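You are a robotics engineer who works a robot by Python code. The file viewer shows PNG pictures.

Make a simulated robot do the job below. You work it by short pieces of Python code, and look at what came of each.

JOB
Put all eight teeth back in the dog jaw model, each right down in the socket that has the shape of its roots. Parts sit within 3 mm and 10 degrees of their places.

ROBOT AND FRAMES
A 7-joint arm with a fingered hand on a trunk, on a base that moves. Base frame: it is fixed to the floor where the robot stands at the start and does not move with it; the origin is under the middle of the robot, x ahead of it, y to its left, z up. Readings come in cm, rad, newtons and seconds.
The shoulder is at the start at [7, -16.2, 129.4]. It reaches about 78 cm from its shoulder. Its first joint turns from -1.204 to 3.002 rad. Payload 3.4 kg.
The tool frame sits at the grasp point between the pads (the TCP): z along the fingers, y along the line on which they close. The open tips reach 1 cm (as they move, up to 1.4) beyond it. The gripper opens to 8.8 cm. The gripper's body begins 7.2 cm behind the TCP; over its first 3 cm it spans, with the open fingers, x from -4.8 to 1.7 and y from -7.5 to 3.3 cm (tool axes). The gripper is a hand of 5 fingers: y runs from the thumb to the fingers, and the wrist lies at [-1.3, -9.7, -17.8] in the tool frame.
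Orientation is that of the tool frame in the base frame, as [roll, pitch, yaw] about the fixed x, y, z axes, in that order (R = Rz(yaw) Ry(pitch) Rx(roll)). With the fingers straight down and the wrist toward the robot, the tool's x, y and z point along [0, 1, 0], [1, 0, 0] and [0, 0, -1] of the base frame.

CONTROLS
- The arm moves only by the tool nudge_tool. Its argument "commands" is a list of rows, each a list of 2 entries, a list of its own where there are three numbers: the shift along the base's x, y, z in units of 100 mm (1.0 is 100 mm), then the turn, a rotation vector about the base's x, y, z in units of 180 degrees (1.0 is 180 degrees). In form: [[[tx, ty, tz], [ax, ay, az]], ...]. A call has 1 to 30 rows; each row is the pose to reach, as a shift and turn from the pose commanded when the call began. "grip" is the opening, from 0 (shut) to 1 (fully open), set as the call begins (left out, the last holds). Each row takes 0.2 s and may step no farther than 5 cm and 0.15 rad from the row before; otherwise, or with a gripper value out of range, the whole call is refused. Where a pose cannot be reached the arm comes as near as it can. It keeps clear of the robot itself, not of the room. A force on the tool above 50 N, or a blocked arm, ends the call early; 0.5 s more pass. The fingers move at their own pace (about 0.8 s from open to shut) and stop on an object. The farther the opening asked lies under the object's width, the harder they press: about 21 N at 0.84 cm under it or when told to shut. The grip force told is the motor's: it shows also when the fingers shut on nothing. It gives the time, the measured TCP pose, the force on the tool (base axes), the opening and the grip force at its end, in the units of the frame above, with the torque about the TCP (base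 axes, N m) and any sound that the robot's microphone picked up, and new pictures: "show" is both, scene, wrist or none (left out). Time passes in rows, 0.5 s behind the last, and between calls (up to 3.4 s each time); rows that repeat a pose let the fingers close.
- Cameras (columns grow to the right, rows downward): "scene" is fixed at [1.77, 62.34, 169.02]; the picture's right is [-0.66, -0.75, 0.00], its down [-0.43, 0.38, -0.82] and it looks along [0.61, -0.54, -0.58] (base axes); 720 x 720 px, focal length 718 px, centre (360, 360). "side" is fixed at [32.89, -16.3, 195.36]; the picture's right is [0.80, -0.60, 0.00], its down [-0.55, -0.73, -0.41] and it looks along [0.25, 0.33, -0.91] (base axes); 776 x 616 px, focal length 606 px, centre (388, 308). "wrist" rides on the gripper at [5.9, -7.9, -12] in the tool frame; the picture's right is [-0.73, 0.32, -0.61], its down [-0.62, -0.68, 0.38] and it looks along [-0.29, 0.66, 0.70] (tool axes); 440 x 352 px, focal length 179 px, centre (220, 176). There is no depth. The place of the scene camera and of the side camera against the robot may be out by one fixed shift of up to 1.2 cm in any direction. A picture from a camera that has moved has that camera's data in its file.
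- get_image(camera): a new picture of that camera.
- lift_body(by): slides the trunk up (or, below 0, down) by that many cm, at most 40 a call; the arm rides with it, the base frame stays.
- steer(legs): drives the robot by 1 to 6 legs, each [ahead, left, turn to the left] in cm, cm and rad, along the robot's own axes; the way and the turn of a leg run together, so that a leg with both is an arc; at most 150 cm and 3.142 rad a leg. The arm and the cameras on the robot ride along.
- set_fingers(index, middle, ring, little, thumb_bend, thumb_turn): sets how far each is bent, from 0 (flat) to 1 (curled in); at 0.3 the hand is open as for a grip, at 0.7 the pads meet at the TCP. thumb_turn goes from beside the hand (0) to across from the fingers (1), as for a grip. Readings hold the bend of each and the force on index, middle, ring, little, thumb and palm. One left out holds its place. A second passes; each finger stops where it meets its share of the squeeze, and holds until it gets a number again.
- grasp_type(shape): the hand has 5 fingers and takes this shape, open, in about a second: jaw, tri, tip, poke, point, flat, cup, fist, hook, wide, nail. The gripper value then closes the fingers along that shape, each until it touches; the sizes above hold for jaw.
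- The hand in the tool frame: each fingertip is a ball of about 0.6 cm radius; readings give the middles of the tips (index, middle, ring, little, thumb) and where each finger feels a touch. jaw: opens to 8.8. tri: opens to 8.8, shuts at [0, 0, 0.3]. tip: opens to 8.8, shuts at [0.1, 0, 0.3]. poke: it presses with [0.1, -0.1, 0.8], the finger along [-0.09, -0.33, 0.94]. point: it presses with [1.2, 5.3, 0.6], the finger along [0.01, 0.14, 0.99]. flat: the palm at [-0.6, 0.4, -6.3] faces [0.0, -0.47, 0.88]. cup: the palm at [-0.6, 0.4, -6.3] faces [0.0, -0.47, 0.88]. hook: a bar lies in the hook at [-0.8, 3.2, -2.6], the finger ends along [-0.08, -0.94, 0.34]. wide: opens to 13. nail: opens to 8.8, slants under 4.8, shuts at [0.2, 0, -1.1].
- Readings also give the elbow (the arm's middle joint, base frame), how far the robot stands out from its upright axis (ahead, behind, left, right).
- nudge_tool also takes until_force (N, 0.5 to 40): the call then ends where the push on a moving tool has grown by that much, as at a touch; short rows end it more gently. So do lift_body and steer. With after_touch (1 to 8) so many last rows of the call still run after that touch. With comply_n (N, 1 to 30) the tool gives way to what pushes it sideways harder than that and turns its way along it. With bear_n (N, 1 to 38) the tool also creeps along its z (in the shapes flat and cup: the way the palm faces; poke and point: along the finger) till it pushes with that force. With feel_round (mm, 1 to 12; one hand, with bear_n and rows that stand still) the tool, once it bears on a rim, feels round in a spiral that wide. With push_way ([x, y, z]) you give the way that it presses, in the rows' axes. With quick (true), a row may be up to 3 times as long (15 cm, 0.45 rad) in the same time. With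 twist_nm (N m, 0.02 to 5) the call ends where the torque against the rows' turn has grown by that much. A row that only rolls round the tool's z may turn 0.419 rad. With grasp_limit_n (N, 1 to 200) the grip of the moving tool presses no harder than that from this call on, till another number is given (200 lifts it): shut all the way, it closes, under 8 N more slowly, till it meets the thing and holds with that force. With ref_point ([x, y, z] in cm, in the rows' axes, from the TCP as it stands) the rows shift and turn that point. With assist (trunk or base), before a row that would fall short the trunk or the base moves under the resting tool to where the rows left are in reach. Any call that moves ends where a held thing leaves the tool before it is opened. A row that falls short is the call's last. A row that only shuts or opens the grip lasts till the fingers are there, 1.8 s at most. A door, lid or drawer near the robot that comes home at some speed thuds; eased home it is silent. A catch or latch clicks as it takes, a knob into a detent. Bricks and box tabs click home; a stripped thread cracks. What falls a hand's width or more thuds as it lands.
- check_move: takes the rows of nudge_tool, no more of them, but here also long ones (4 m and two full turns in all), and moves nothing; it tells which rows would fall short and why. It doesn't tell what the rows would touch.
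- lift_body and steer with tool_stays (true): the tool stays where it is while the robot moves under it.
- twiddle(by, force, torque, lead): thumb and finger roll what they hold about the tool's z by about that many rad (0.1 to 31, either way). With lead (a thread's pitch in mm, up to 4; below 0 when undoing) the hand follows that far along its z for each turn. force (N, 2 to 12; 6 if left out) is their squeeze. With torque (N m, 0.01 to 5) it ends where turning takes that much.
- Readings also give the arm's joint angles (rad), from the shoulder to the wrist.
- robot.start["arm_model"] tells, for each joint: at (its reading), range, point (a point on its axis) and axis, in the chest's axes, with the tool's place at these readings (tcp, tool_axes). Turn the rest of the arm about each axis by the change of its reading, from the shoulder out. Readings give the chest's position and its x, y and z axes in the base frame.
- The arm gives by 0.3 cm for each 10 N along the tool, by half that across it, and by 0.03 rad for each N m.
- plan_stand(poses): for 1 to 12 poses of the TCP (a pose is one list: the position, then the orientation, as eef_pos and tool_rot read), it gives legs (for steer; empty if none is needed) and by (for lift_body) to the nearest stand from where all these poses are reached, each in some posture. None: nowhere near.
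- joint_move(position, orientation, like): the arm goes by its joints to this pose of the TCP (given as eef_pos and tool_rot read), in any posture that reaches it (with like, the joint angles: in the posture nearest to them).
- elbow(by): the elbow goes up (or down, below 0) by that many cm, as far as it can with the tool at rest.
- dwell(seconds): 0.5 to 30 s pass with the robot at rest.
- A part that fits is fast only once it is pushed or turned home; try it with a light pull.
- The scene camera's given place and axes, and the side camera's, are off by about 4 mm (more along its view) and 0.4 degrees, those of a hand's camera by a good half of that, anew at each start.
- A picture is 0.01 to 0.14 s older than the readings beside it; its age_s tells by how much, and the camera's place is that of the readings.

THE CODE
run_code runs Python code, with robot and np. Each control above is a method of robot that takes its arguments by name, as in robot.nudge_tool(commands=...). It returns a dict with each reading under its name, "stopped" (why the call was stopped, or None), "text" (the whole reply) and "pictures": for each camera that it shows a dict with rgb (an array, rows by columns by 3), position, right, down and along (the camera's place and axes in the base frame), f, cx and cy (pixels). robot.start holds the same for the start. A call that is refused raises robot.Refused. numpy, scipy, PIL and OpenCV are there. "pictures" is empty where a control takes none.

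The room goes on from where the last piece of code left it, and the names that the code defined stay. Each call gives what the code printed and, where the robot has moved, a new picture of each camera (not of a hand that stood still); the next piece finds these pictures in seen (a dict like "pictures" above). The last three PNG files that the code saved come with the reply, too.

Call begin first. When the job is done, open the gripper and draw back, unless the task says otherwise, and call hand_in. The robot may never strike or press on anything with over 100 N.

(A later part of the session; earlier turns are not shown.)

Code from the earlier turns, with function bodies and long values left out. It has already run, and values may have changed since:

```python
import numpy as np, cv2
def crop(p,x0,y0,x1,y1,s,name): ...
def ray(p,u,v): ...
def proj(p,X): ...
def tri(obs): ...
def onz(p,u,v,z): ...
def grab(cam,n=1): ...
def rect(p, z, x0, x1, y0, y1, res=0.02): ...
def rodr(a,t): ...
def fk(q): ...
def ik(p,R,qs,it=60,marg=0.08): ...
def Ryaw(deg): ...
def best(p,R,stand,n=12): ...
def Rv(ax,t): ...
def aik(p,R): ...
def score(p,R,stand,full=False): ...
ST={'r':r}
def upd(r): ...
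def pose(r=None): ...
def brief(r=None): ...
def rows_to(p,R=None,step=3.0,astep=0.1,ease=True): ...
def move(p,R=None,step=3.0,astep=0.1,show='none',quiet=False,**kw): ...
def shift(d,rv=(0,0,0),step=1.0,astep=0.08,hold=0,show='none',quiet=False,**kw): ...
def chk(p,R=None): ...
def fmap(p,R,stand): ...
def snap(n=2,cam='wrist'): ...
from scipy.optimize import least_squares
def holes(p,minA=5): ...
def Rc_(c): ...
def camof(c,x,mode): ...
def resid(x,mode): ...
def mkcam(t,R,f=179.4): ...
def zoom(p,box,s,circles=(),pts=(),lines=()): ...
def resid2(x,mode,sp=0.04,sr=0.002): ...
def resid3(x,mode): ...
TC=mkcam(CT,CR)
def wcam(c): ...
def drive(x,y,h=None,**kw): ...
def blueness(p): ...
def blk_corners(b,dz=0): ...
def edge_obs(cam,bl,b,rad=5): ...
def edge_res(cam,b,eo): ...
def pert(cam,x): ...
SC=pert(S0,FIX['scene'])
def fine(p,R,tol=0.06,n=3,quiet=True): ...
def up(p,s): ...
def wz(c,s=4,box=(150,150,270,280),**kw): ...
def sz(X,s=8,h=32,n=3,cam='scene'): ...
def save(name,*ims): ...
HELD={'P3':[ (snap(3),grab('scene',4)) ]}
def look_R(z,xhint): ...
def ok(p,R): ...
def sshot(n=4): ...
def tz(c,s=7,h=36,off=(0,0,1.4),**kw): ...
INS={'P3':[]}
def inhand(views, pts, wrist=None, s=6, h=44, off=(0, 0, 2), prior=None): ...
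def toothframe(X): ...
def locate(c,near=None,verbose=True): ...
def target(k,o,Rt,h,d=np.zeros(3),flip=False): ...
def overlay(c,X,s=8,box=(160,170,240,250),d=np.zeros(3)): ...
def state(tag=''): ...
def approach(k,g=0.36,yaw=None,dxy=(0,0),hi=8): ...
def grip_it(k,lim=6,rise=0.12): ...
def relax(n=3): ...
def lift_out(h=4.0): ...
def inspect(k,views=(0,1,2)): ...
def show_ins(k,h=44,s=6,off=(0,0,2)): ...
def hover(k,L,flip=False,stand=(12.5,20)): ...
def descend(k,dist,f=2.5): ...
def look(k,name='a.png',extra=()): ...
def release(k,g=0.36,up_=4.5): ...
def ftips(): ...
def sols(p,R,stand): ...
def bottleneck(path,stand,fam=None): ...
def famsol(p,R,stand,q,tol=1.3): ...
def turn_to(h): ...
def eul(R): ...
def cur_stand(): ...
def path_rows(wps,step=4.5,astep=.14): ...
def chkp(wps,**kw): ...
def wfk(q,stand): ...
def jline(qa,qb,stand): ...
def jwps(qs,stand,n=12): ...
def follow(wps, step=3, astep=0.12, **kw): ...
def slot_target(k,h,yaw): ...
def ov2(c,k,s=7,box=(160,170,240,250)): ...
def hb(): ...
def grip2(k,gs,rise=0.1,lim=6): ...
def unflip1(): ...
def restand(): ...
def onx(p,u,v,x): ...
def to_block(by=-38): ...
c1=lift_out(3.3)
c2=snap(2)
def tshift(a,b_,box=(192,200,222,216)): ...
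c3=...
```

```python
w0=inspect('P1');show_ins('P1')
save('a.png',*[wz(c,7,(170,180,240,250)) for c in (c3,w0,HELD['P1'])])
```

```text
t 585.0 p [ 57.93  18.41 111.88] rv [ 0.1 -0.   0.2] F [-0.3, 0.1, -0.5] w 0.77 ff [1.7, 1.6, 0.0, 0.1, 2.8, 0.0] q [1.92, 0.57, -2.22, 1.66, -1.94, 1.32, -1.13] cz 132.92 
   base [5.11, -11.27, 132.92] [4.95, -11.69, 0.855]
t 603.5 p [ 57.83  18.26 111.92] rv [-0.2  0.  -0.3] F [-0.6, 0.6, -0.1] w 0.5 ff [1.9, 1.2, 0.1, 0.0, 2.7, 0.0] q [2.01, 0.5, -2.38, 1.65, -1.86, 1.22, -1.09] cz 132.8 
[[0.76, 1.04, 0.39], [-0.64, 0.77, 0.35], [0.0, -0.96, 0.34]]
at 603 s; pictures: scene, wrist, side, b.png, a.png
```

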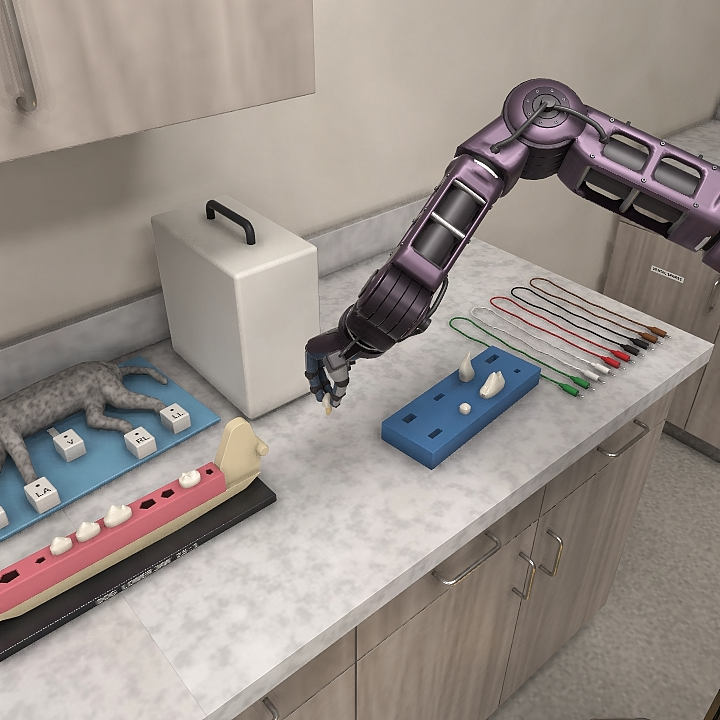

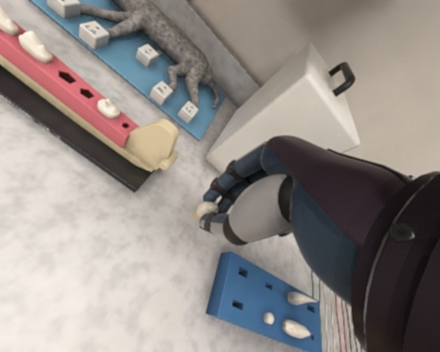

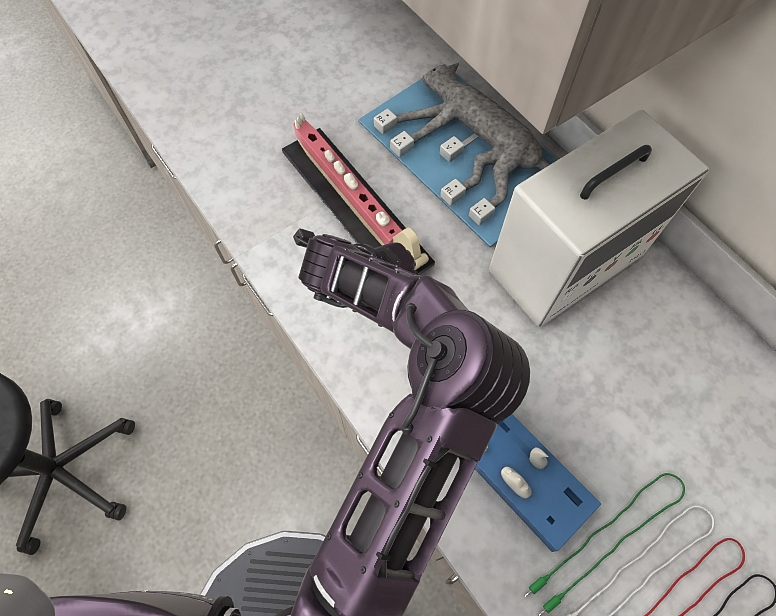

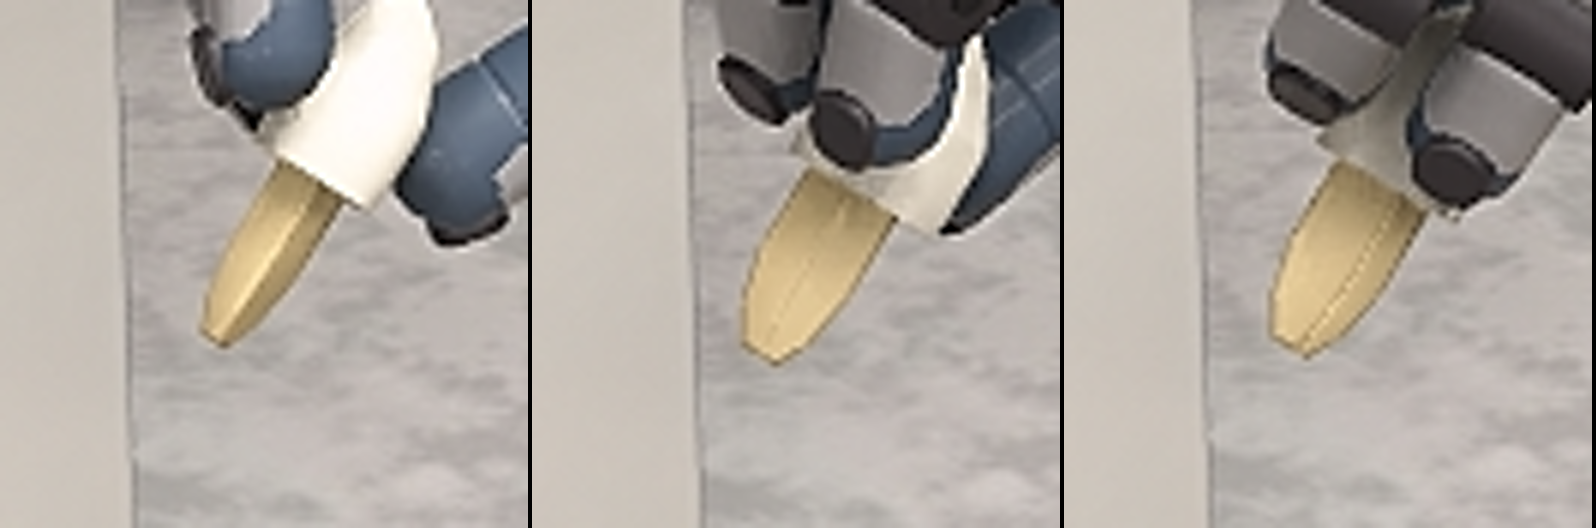

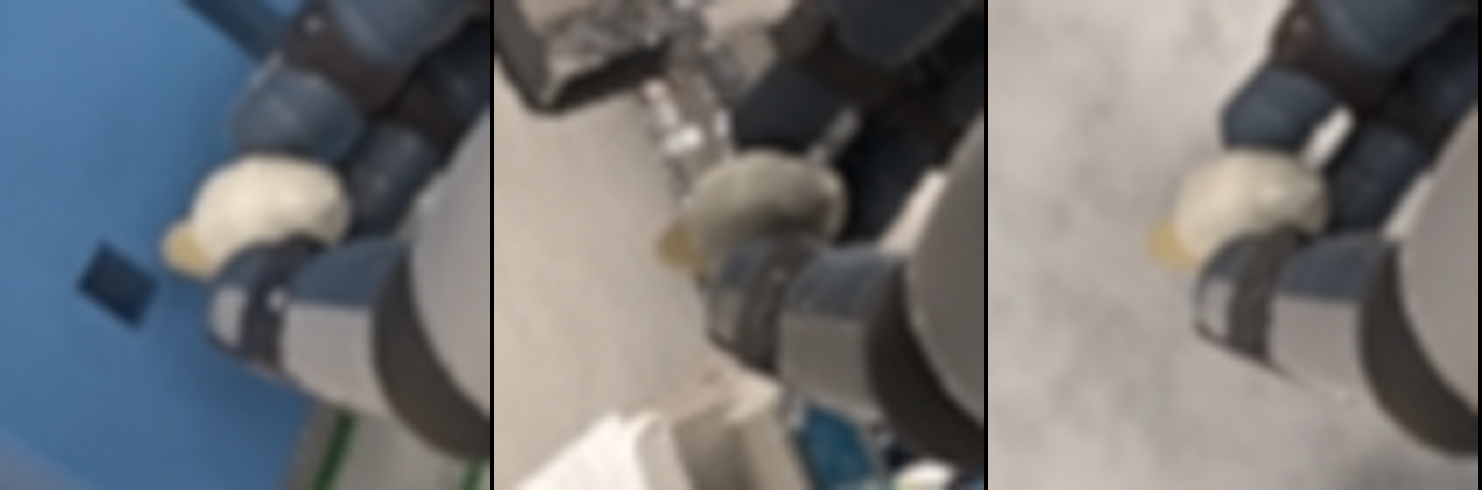

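```python
pts={'ft':{0:(214,338),1:(229,355),2:(228,347)},'fb':{0:(311,181),1:(320,191),2:(319,185)}}
X=inhand(INS['P1'],pts,wrist={'ft':np.array([194.4,215.3])},prior=(np.array([-3.3,-1.0]),2.0))
o,Rt=toothframe(X)
def strips(k,pts,s=6,h=44,off=(0,0,2),wd=14):
    out=[]
    for i,c in enumerate(INS[k]):
        o_=proj(SC,c['tp']+c['tR']@np.array(off)).astype(int)-h
        A=o_+np.array(pts['fb'][i])/s;B=o_+np.array(pts['ft'][i])/s;d=(B-A)/np.linalg.norm(B-A);n=np.array([d[1],-d[0]])
        t=np.arange(-4,np.linalg.norm(B-A)+4,1/14);u=np.arange(-wd,wd,1/14)
        P_=A+t[:,None,None]*d+u[None,:,None]*n
        im=cv2.remap(c['rgb'],(P_[...,0]-.5).astype(np.float32),(P_[...,1]-.5).astype(np.float32),cv2.INTER_CUBIC)
        out.append(im)
        cd=c['tR'].T@(SC['position']-c['tp']);print(i,'phi %.1f'%np.degrees(np.arctan2(cd[1],cd[0])))
    return out
save('a.png',*strips('P1',pts))
```

```text
cost 4.05 g [-2.9  1.1] dv [ 0.7  0.7  0.2  0.8 -0.8 -0.9]
   ft [0.28 0.03 2.64] wrist px [194.3 216.2]
   fb [0.17 0.02 0.99] wrist px [205.  212.6]
root length 1.66
origin [0.17 0.02 0.99] rotvec deg (tool) [-0.4  3.8 -0. ]
0 phi 3.3
1 phi 49.4
2 phi 85.2
at 603 s; pictures: a.png
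```

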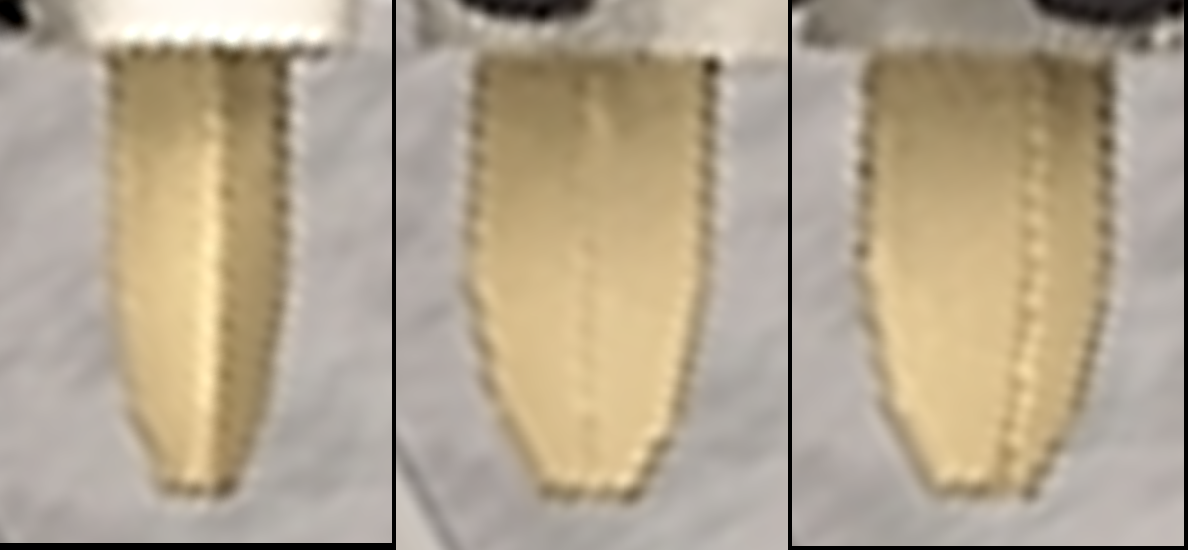

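```python
def fit_yaw(fr,wid,phis):
    th=np.radians([0,72,144,-144,-72])
    def f(x):
        V=np.c_[x[0]*np.cos(th),x[1]*np.sin(th)];out=[]
        for (frac,vi),w,ph in zip(fr,wid,phis):
            a=np.radians(ph-x[2]);s=V@[np.sin(a),-np.cos(a)]
            out+=[(s[vi]-s.min()-frac*w)/.015,(np.ptp(s)-w)/.02]
        return out
    r=least_squares(f,[.5,.36,0]);print(r.x.round(2),r.fun.round(1));return r.x[2]
psi=fit_yaw([(.60,0),(.486,1),(.687,1)],[.674,.9,.92],[3.3,49.4,85.2])
Rt=look_R(X['ft']-X['fb'],[np.cos(np.radians(psi)),np.sin(np.radians(psi)),0])
hover('P1',1.7,stand=(12.5,24))
```

```text
[  0.51   0.35 -10.18] [ 0.9 -0.5 -0.7  0.1 -0.9  0.9]
t 606.2 p [ 64.76  54.07 111.82] rv [-0.2  0.  -0.2] F [-0.6, -0.7, 0.6] w 0.5 ff [2.0, 1.3, 0.1, 0.2, 2.7, 0.0] q [2.01, 0.5, -2.38, 1.65, -1.86, 1.21, -1.1] cz 132.82 
   base [11.96, 24.41, 132.82] [11.56, 24.18, 0.853]
t 607.5 p [ 69.14  53.92 105.22] rv [ -3.7   0.9 -11.2] F [0.0, 0.2, 0.3] w 0.64 ff [1.8, 1.5, 0.1, 0.0, 2.8, 0.1] q [1.79, 0.41, -2.38, 1.3, -1.78, 1.21, -1.13] cz 132.82 
holes [(0, 0.06, 0.01), (1, 0.05, -0.01), (9, 0.06, -0.04)]
t 611.5 p [ 68.98  54.09 102.55] rv [ -3.6   1.  -11.1] F [0.4, 0.1, -0.3] w 0.64 ff [1.9, 1.2, 0.1, 0.0, 2.8, 0.0] q [1.72, 0.4, -2.36, 1.26, -1.82, 1.2, -1.12] cz 132.53 
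holes [(0, -0.06, 0.07), (9, -0.05, 0.03)]
 base pt [ 69.01  54.19 101.56] h 2.26 meanF [0.3, 0.07, -0.17] tips [[0.76, 1.04, 0.39], [-0.64, 0.77, 0.35], [0.08, -1.0, 0.17]] sound None
at 611 s; pictures: scene, wrist, side, a.png
```

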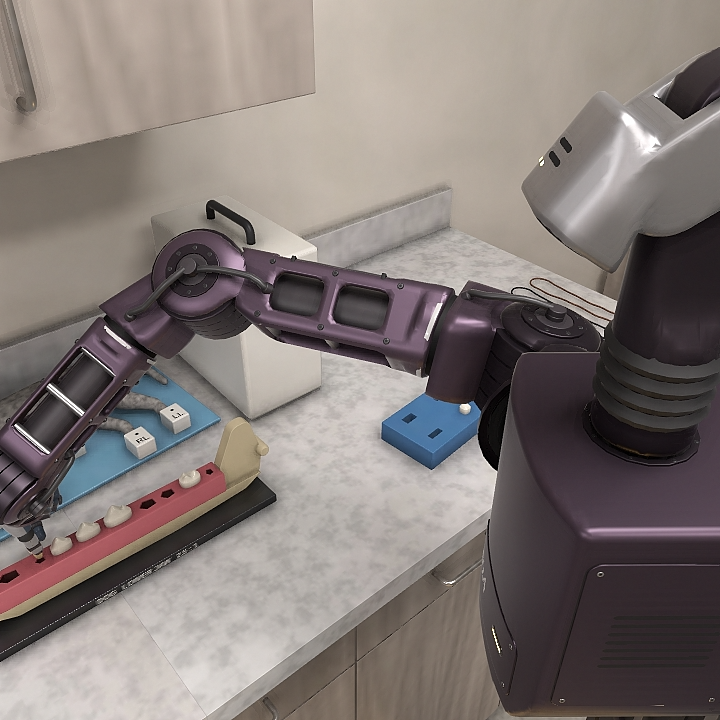

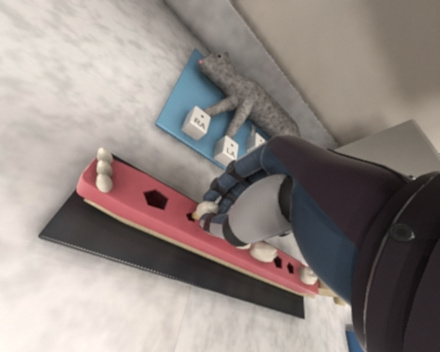

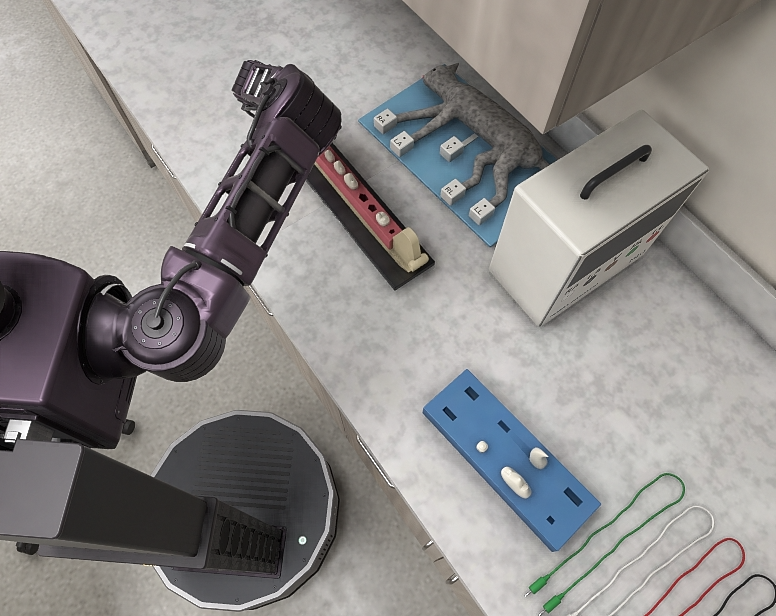

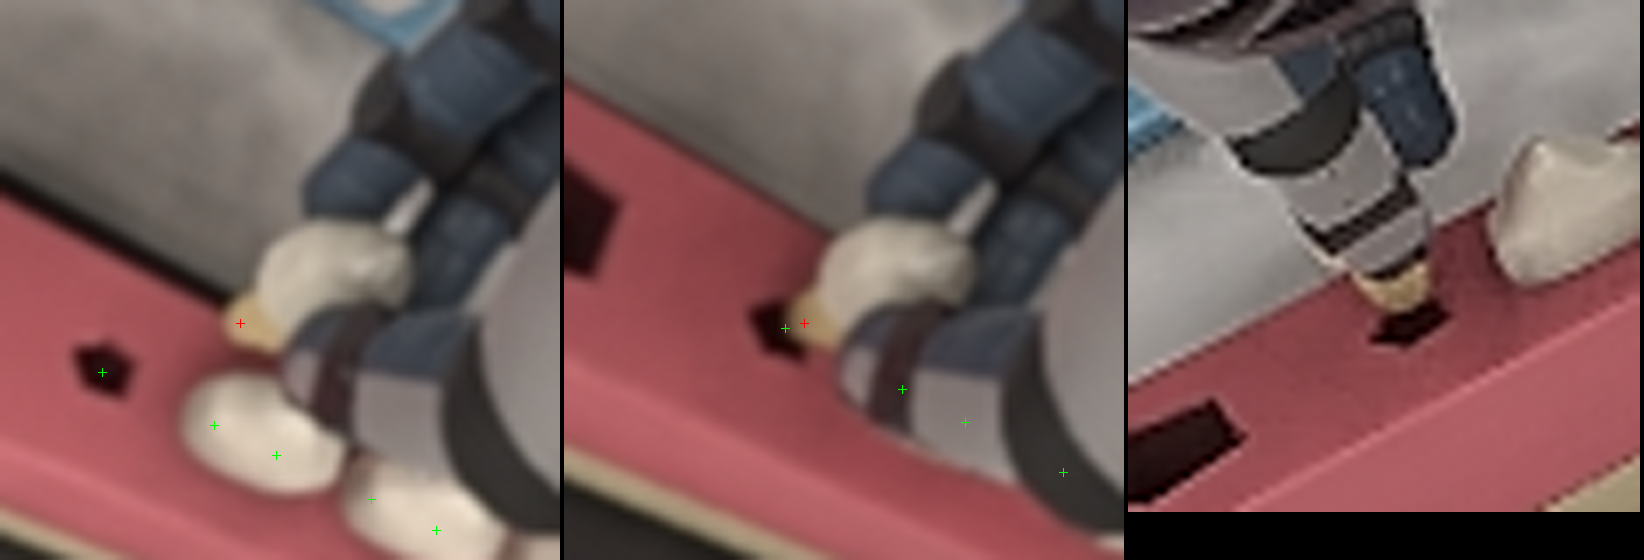

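```python
shift([-0.02,-0.03,0],quiet=True)
r=descend('P1',1.4,2.2);look('P1','a.png')
if not r['stopped']:
    r=descend('P1',1.2,2.5);look('P1','b.png')
```

```text
t 617.3 p [ 68.88  54.05 101.03] rv [ -3.6   1.  -11.1] F [0.2, 0.5, 0.3] w 0.63 ff [1.8, 1.2, 0.0, 0.0, 2.4, 0.1] q [1.69, 0.39, -2.36, 1.23, -1.83, 1.18, -1.11] cz 132.53 
 base pt [ 68.91  54.15 100.04] h 0.74 meanF [0.24, 0.27, -0.09] tips [[0.73, 1.04, 0.26], [-0.64, 0.77, 0.35], [0.06, -1.04, 0.19]] sound None
t 621.2 p [ 68.97  54.08 100.38] rv [ -3.6   1.  -11.2] F [0.6, 0.6, 0.8] w 0.73 ff [2.3, 1.7, 0.1, 0.0, 3.1, 0.0] q [1.67, 0.38, -2.37, 1.22, -1.84, 1.17, -1.1] cz 132.53 STOP:stopped in row 17: the force on the tool changed by as much as was asked; the commanded pose now lies on the row's line, as far along as the tool got
 base pt [69.   54.18 99.39] h 0.09 meanF None tips [[0.72, 0.97, 0.23], [-0.64, 0.77, 0.35], [-0.07, -0.92, 0.15]] sound None
at 621 s; pictures: scene, wrist, side, a.png, b.png
```

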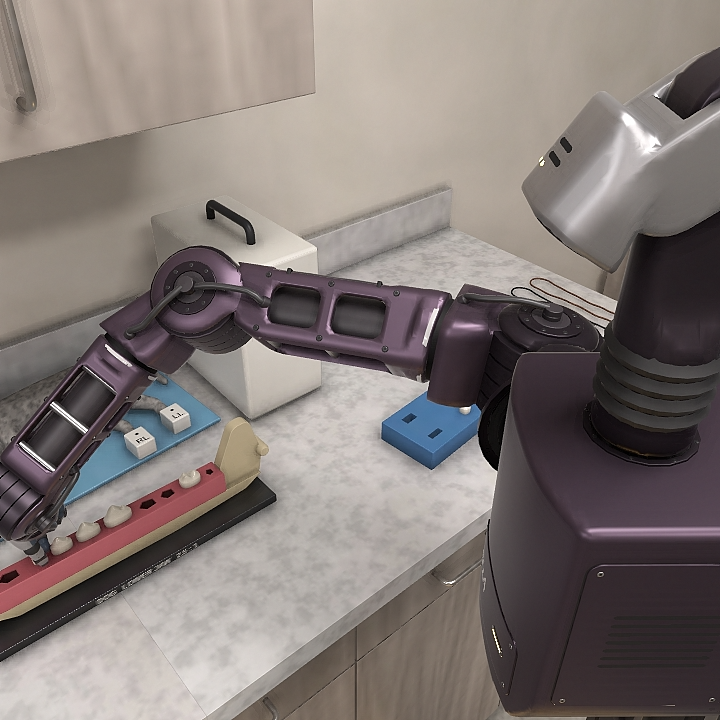

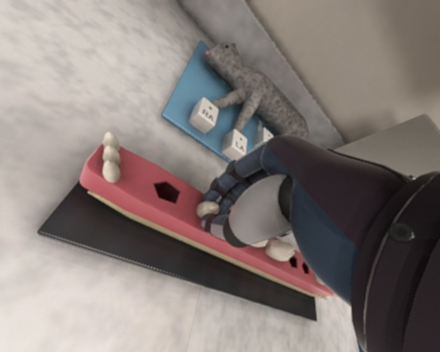

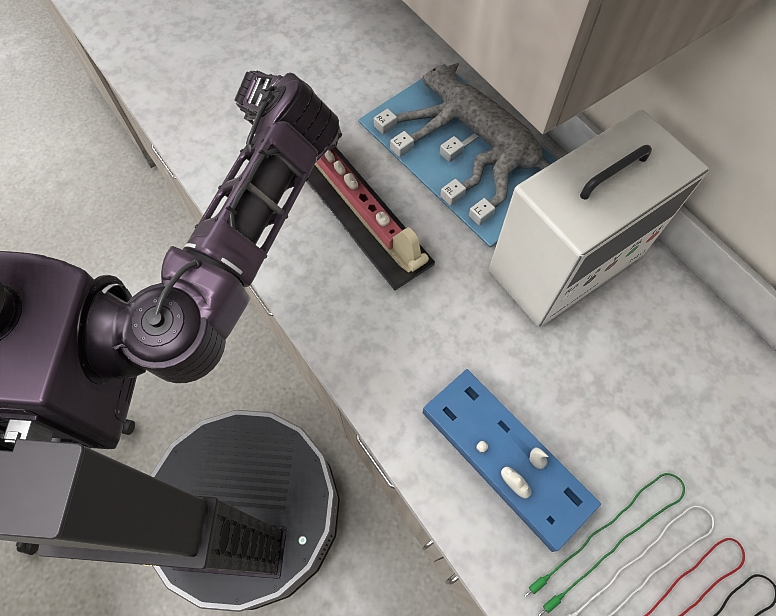

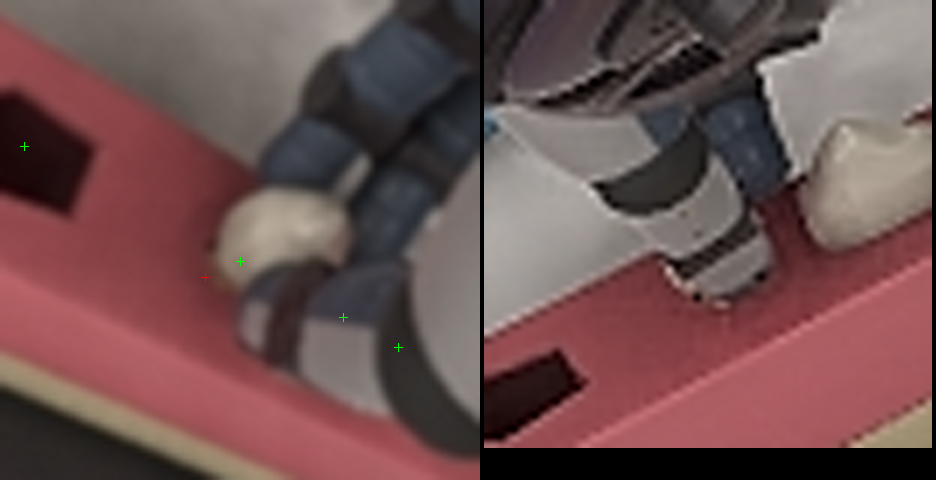

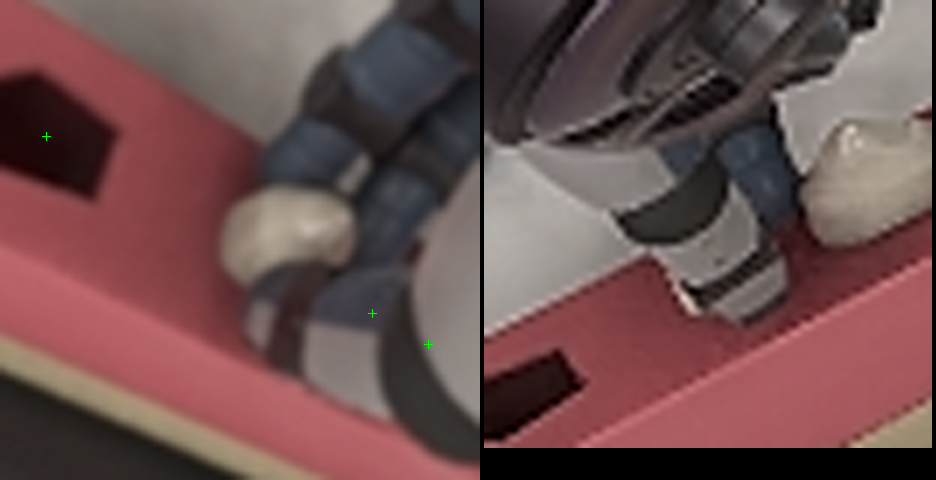

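```python
save('c.png',*release('P1',0.3))
to_block(-42)
approach('C',0.48,dxy=(0.05,0),hi=8.5)
save('a.png',*grip2('C',(0.33,0.26,0.19),rise=0.12))
```

```text
t 625.0 p [ 68.97  54.03 104.82] rv [ -3.6   1.  -11.1] F [-0.3, -0.8, 0.5] w 2.77 ff [0.0, 0.1, 0.1, 0.1, 0.1, 0.0] q [1.77, 0.42, -2.35, 1.3, -1.81, 1.24, -1.14] cz 132.53 
t 631.2 p [ 58.41 -14.07 112.1 ] rv [ 0.1 -0.2 -0.6] F [0.0, -0.3, -0.1] w 2.77 ff [0.1, 0.0, 0.1, 0.0, 0.1, 0.0] q [2.01, 0.58, -2.33, 1.7, -1.91, 1.26, -1.12] cz 132.5 
   base [4.77, -41.61, 132.5] [4.76, -41.56, 0.844]
t 637.2 p [ 62.79 -15.64  97.16] rv [-0.3 -0.   4.9] F [0.0, 0.3, -0.1] w 4.15 ff [0.0, 0.0, 0.0, 0.0, 0.0, 0.0] q [1.56, 0.65, -2.19, 1.44, -2.25, 1.07, -1.2] cz 132.1 
t 640.4 p [ 62.87 -15.62  96.66] rv [-0.3  0.   4.9] F [-0.1, -1.1, 1.3] w 4.22 ff [0.1, 0.0, 0.0, 0.0, 1.3, 0.1] q [1.54, 0.64, -2.19, 1.42, -2.25, 1.06, -1.2] cz 132.1 STOP:stopped in row 14: the force on the tool changed by as much as was asked; the commanded pose now lies on the row's line, as far along as the tool got
t 640.8 p [ 62.86 -15.62  96.67] rv [-0.3  0.   4.9] F [0.0, -0.8, 1.0] w 4.25 ff [0.0, 0.0, 0.0, 0.1, 0.3, 0.1] q [1.54, 0.64, -2.19, 1.42, -2.25, 1.06, -1.2] cz 132.09 
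t 642.6 p [ 62.88 -15.61  96.68] rv [-0.3 -0.   4.9] F [0.6, 0.8, 0.2] w 2.95 ff [0.1, 0.0, 0.0, 0.0, 0.1, 0.0] q [1.54, 0.64, -2.19, 1.42, -2.25, 1.06, -1.19] cz 132.1 
   tips [[0.74, 2.0, 0.37], [-0.71, 2.06, 0.29], [-0.01, -2.13, 0.25]] meanF [-0.06, 0.02, -0.11]
t 644.2 p [ 62.85 -15.62  96.71] rv [-0.3 -0.   4.8] F [-0.5, -0.5, 0.6] w 2.19 ff [0.0, 0.1, 0.0, 0.0, 0.0, 0.0] q [1.54, 0.64, -2.19, 1.42, -2.25, 1.06, -1.19] cz 132.1 
   tips [[0.7, 1.78, 0.37], [-0.71, 1.7, 0.32], [0.03, -1.79, 0.34]] meanF [-0.27, -0.15, 0.04]
t 645.9 p [ 62.85 -15.61  96.69] rv [-0.3 -0.   4.9] F [0.0, -0.2, 0.7] w 1.91 ff [2.2, 2.9, 0.0, 0.1, 4.9, 0.1] q [1.54, 0.64, -2.19, 1.42, -2.26, 1.06, -1.19] cz 132.1 
   tips [[0.75, 1.43, 0.24], [-0.65, 1.59, 0.3], [0.04, -1.4, 0.18]] meanF [0.04, 0.04, -0.05]
at 646 s; pictures: scene, wrist, side, c.png, a.png
```

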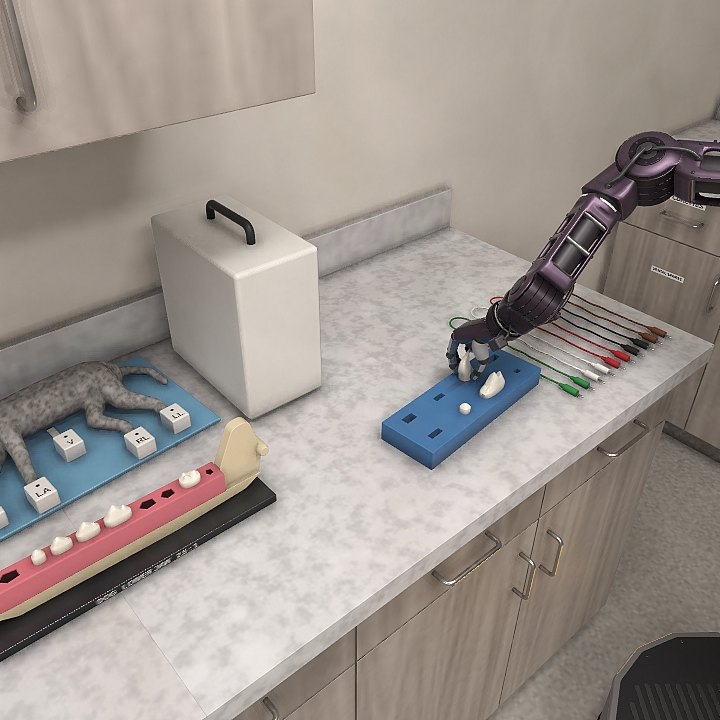

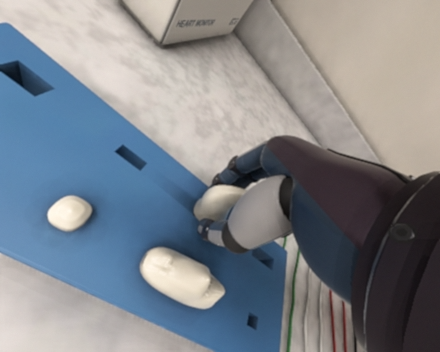

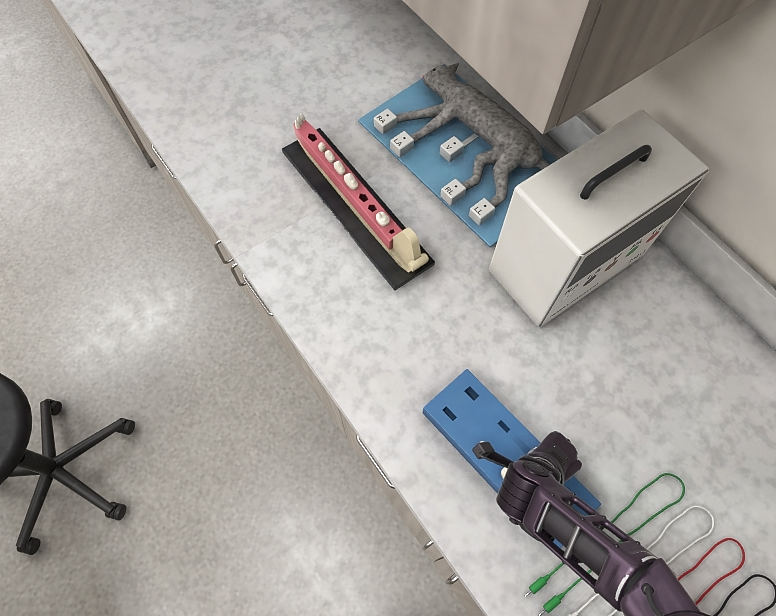

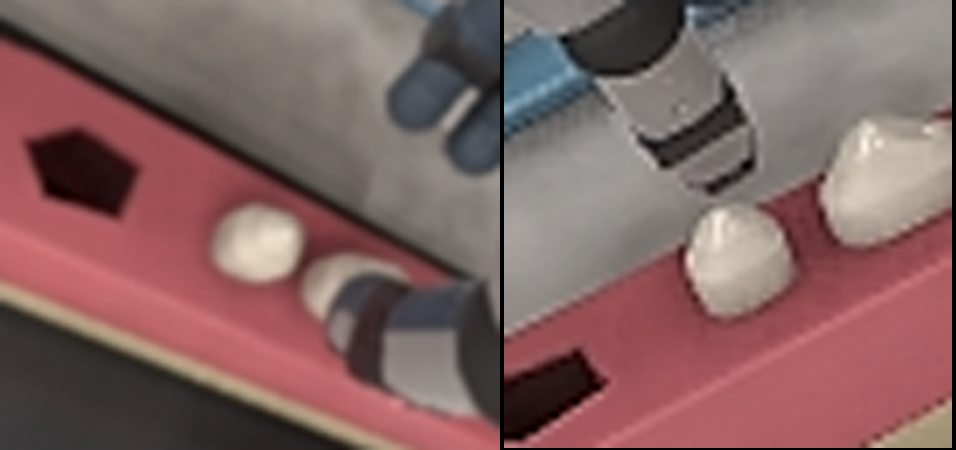

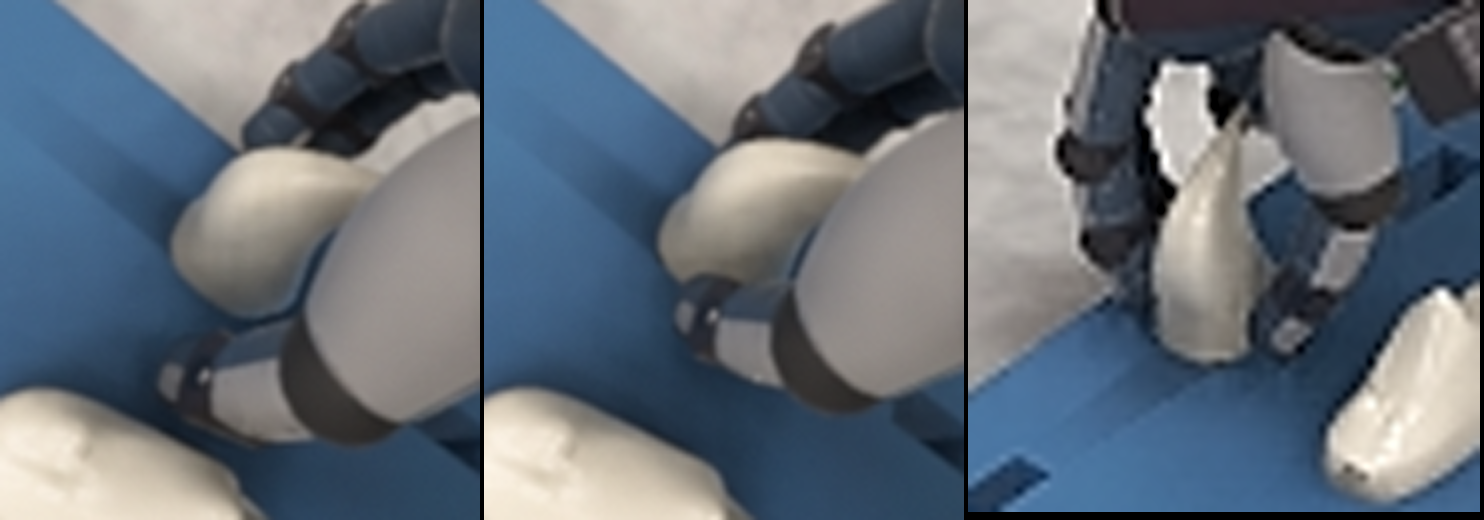

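```python
c1=lift_out(5.0)
if ST['r']['finger forces'][4]>2.8:
    w0=inspect('C');show_ins('C',h=58,s=4.5,off=(0,0,2))
    save('a.png',*[wz(c,6,(160,170,245,250)) for c in (c1,w0,HELD['C'])])
```

```text
t 647.3 p [ 62.92 -15.67  97.65] rv [-0.3 -0.   4.8] F [-0.2, 0.8, -1.3] w 1.91 ff [2.0, 2.8, 0.1, 0.0, 5.0, 0.1] q [1.57, 0.65, -2.18, 1.45, -2.24, 1.08, -1.2] cz 132.1 
t 649.7 p [ 62.83 -15.71 101.64] rv [-0.3 -0.   4.8] F [0.2, 0.1, -0.4] w 1.91 ff [2.2, 2.9, 0.0, 0.0, 4.8, 0.1] q [1.66, 0.69, -2.17, 1.52, -2.19, 1.14, -1.25] cz 132.1 
[[0.75, 1.43, 0.24], [-0.65, 1.59, 0.3], [0.04, -1.4, 0.18]]
t 655.2 p [ 57.71  18.05 112.19] rv [0.2 0.3 0. ] F [-0.2, 0.4, -0.3] w 1.91 ff [2.2, 2.7, 0.1, 0.0, 4.9, 0.1] q [1.92, 0.56, -2.21, 1.61, -1.92, 1.31, -1.18] cz 132.14 
   base [4.11, -11.82, 132.14] [4.29, -11.76, 0.842]
t 674.3 p [ 57.73  18.15 111.95] rv [-0.2  0.1 -0.2] F [0.3, 0.2, 0.3] w 1.53 ff [0.6, 0.5, 0.0, 0.1, 1.0, 0.1] q [2.03, 0.47, -2.4, 1.6, -1.81, 1.18, -1.14] cz 132.25 
[[0.67, 1.35, 0.38], [-0.79, 1.51, 0.3], [0.03, -1.6, 0.29]]
at 674 s; pictures: scene, wrist, side, b.png, a.png
```

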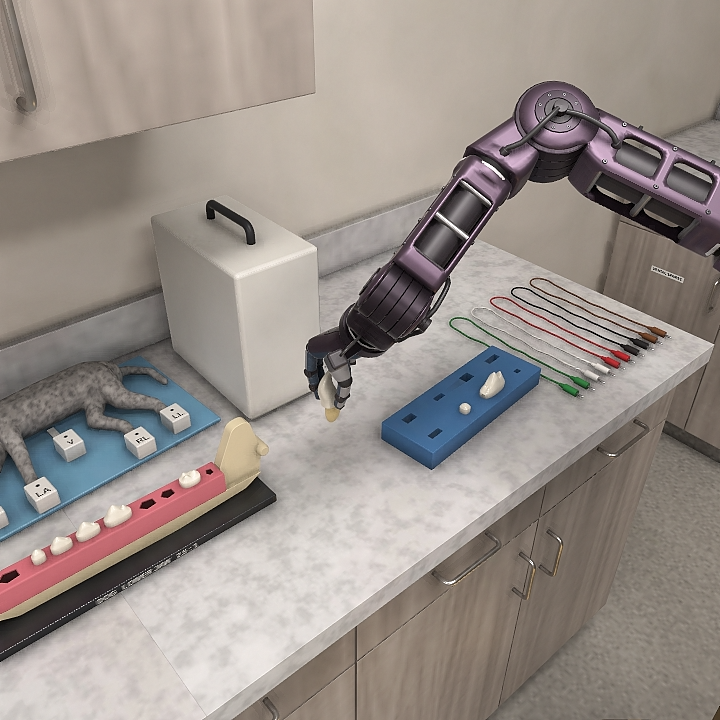

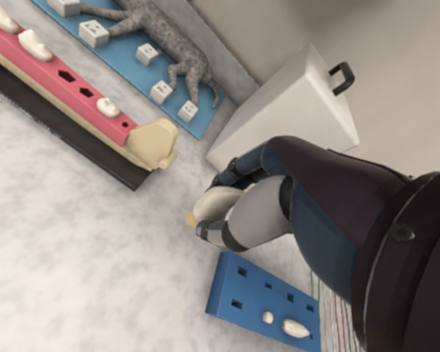

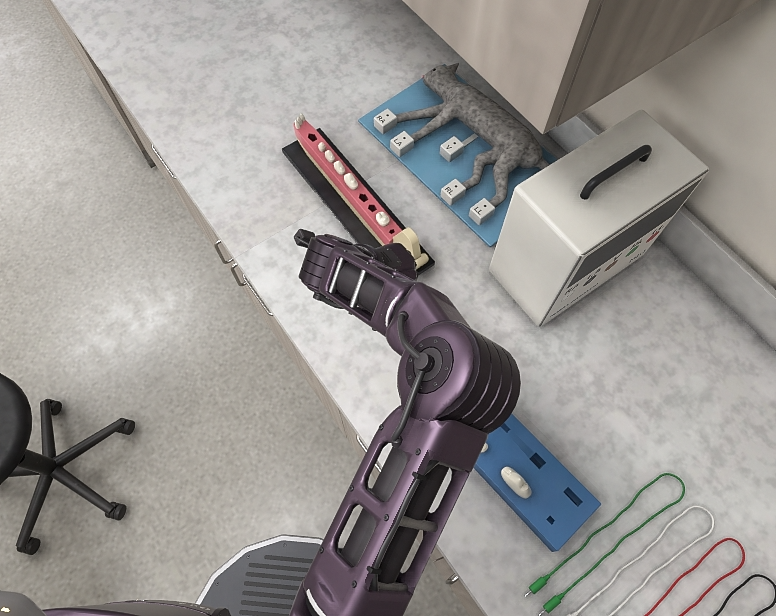

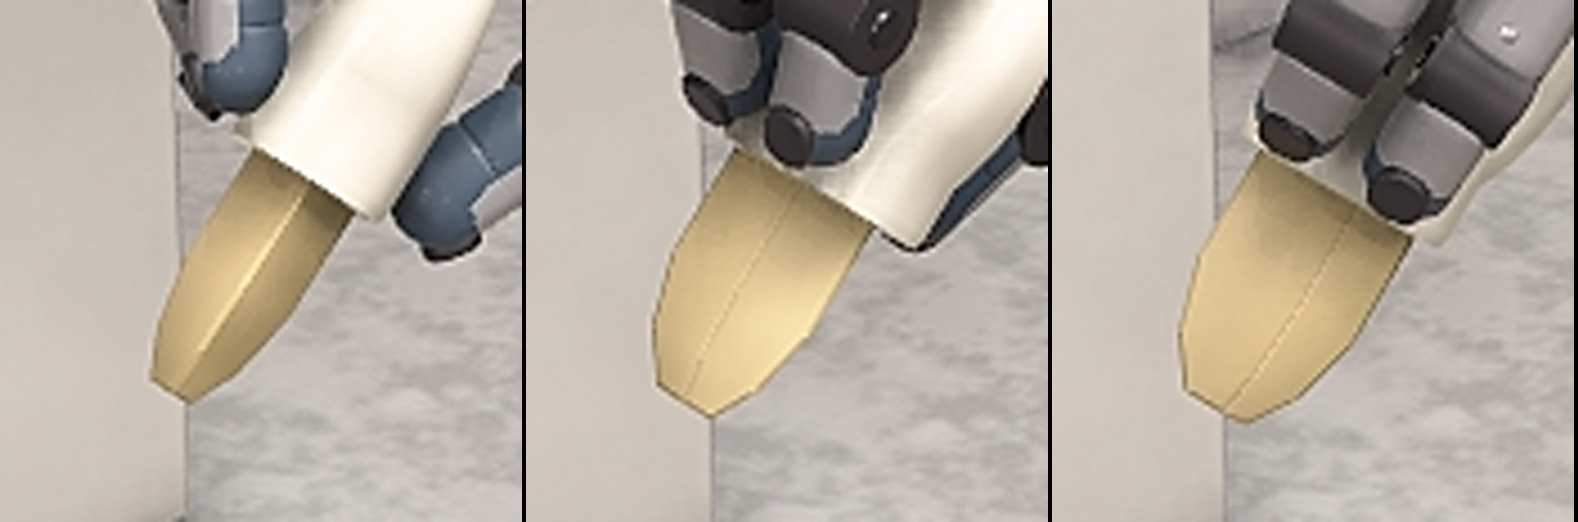

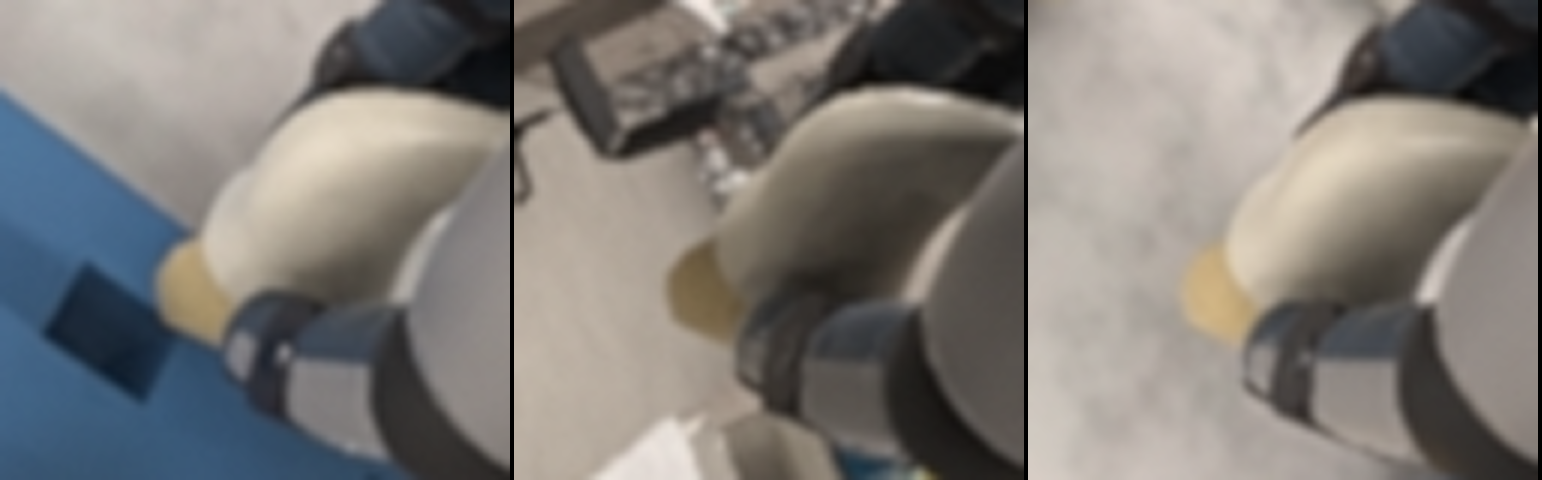

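```python
shift([0,0,0],grip=0.08,hold=5,grasp_limit_n=6);ftips()
c=snap(3)
pts={'ft':{0:(170,390),1:(686-526,400),2:(1216-1052,406)},'fb':{0:(304,178),1:(804-526,189),2:(1336-1052,195)}}
X=inhand(INS['C'],pts,s=4.5,h=58,prior=(np.array([-3.3,-1.0]),2.0))
o,Rt=toothframe(X)
save('b.png',*strips('C',pts,4.5,58,wd=24))
save('a.png',*[wz(cc,6,(160,170,245,250),pts=[(proj(TC,v),(255,0,0)) for v in X.values()]) for cc in (w0,c)])
```

```text
t 675.7 p [ 57.75  18.19 111.96] rv [-0.2 -0.  -0.2] F [-0.2, -0.7, 0.2] w 1.67 ff [2.8, 3.0, 0.1, 0.0, 5.7, 0.0] q [2.03, 0.47, -2.4, 1.6, -1.81, 1.18, -1.14] cz 132.25 
   tips [[0.67, 1.35, 0.38], [-0.65, 1.52, 0.25], [-0.13, -1.42, 0.24]] meanF [-0.03, 0.03, -0.19]
cost 8.3 g [-3.1 -0.9] dv [ 1.6 -1.8 -1.4  0.6 -0.1  1.3]
   ft [ 0.04 -0.    3.94] wrist px [189.3 220.8]
   fb [-0.1  -0.01  1.01] wrist px [207.  214.7]
root length 2.93
origin [-0.1  -0.01  1.01] rotvec deg (tool) [-0.1  2.8 -0. ]
0 phi 2.9
1 phi 49.5
2 phi 85.1
at 676 s; pictures: scene, wrist, side, a.png
```

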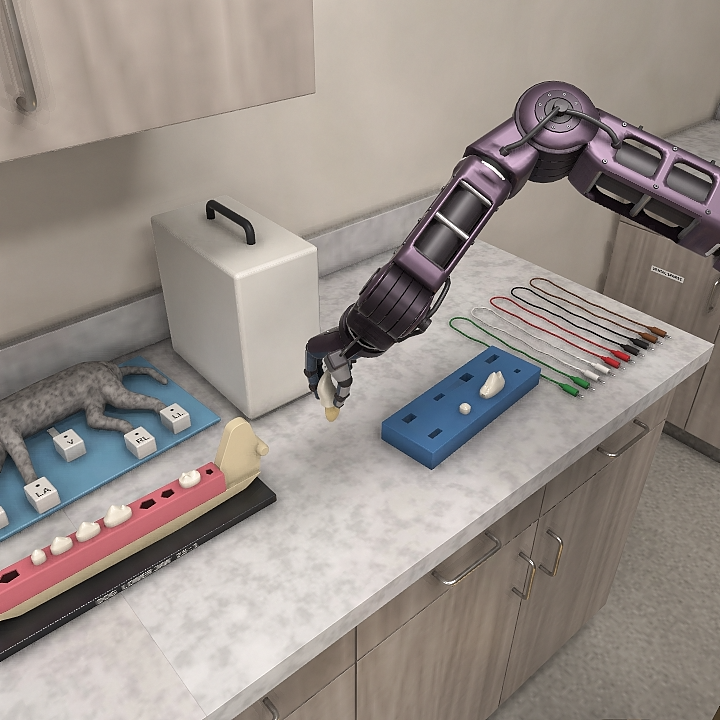

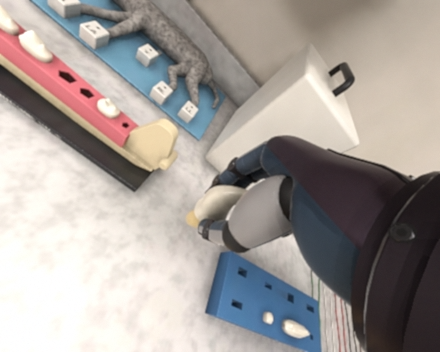

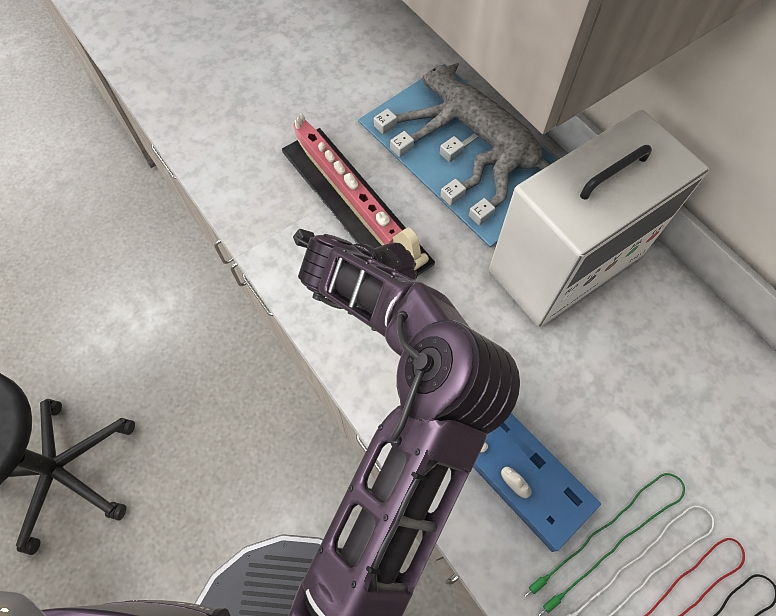

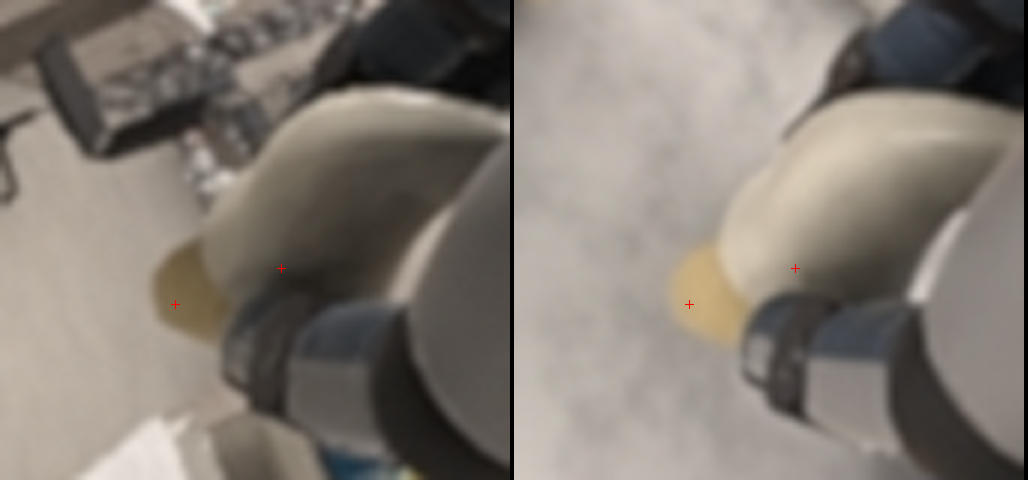

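```python
psi=fit_yaw([(.55,0),(.44,1),(.645,1)],[1.32,1.82,2.0],[2.9,49.5,85.1])
X['fb']=X['fb']-[.09,0,0];X['ft']=X['ft']-[.04,0,0];o=X['fb']
Rt=look_R(X['ft']-X['fb'],[np.cos(np.radians(psi)),np.sin(np.radians(psi)),0])
hover('C',2.95,stand=(12.8,25))
```

```text
[ 1.12  0.7  -1.98] [-0.  -0.   1.2  0.7 -3.8  1.8]
t 678.8 p [ 66.48  55.02 111.99] rv [-0.3  0.1 -0.6] F [0.0, 0.1, 0.6] w 1.58 ff [3.4, 2.6, 0.0, 0.0, 5.6, 0.1] q [2.03, 0.47, -2.4, 1.6, -1.81, 1.18, -1.14] cz 132.32 
   base [12.84, 25.31, 132.32] [12.56, 25.45, 0.836]
t 680.1 p [ 69.17  58.16 106.47] rv [-3.6  0.5 -2.7] F [-0.5, -0.1, 0.4] w 1.72 ff [3.4, 2.6, 0.0, 0.0, 5.8, 0.0] q [1.8, 0.35, -2.34, 1.25, -1.8, 1.18, -1.27] cz 132.23 
holes [(0, 0.01, 0.04), (9, -0.01, 0.09)]
t 684.4 p [ 69.07  58.09 103.73] rv [-3.7  0.6 -3.4] F [0.1, -0.3, 0.0] w 1.72 ff [3.4, 2.6, 0.1, 0.1, 5.7, 0.1] q [1.73, 0.34, -2.32, 1.21, -1.83, 1.17, -1.25] cz 132.09 
holes [(9, 0.01, 0.05)]
 base pt [ 69.04  57.84 102.73] h 3.43 meanF [0.11, 0.17, -0.3] tips [[0.78, 1.35, 0.33], [-0.78, 1.4, 0.33], [-0.06, -1.39, 0.22]] sound None
at 684 s; pictures: scene, wrist, side, a.png
```

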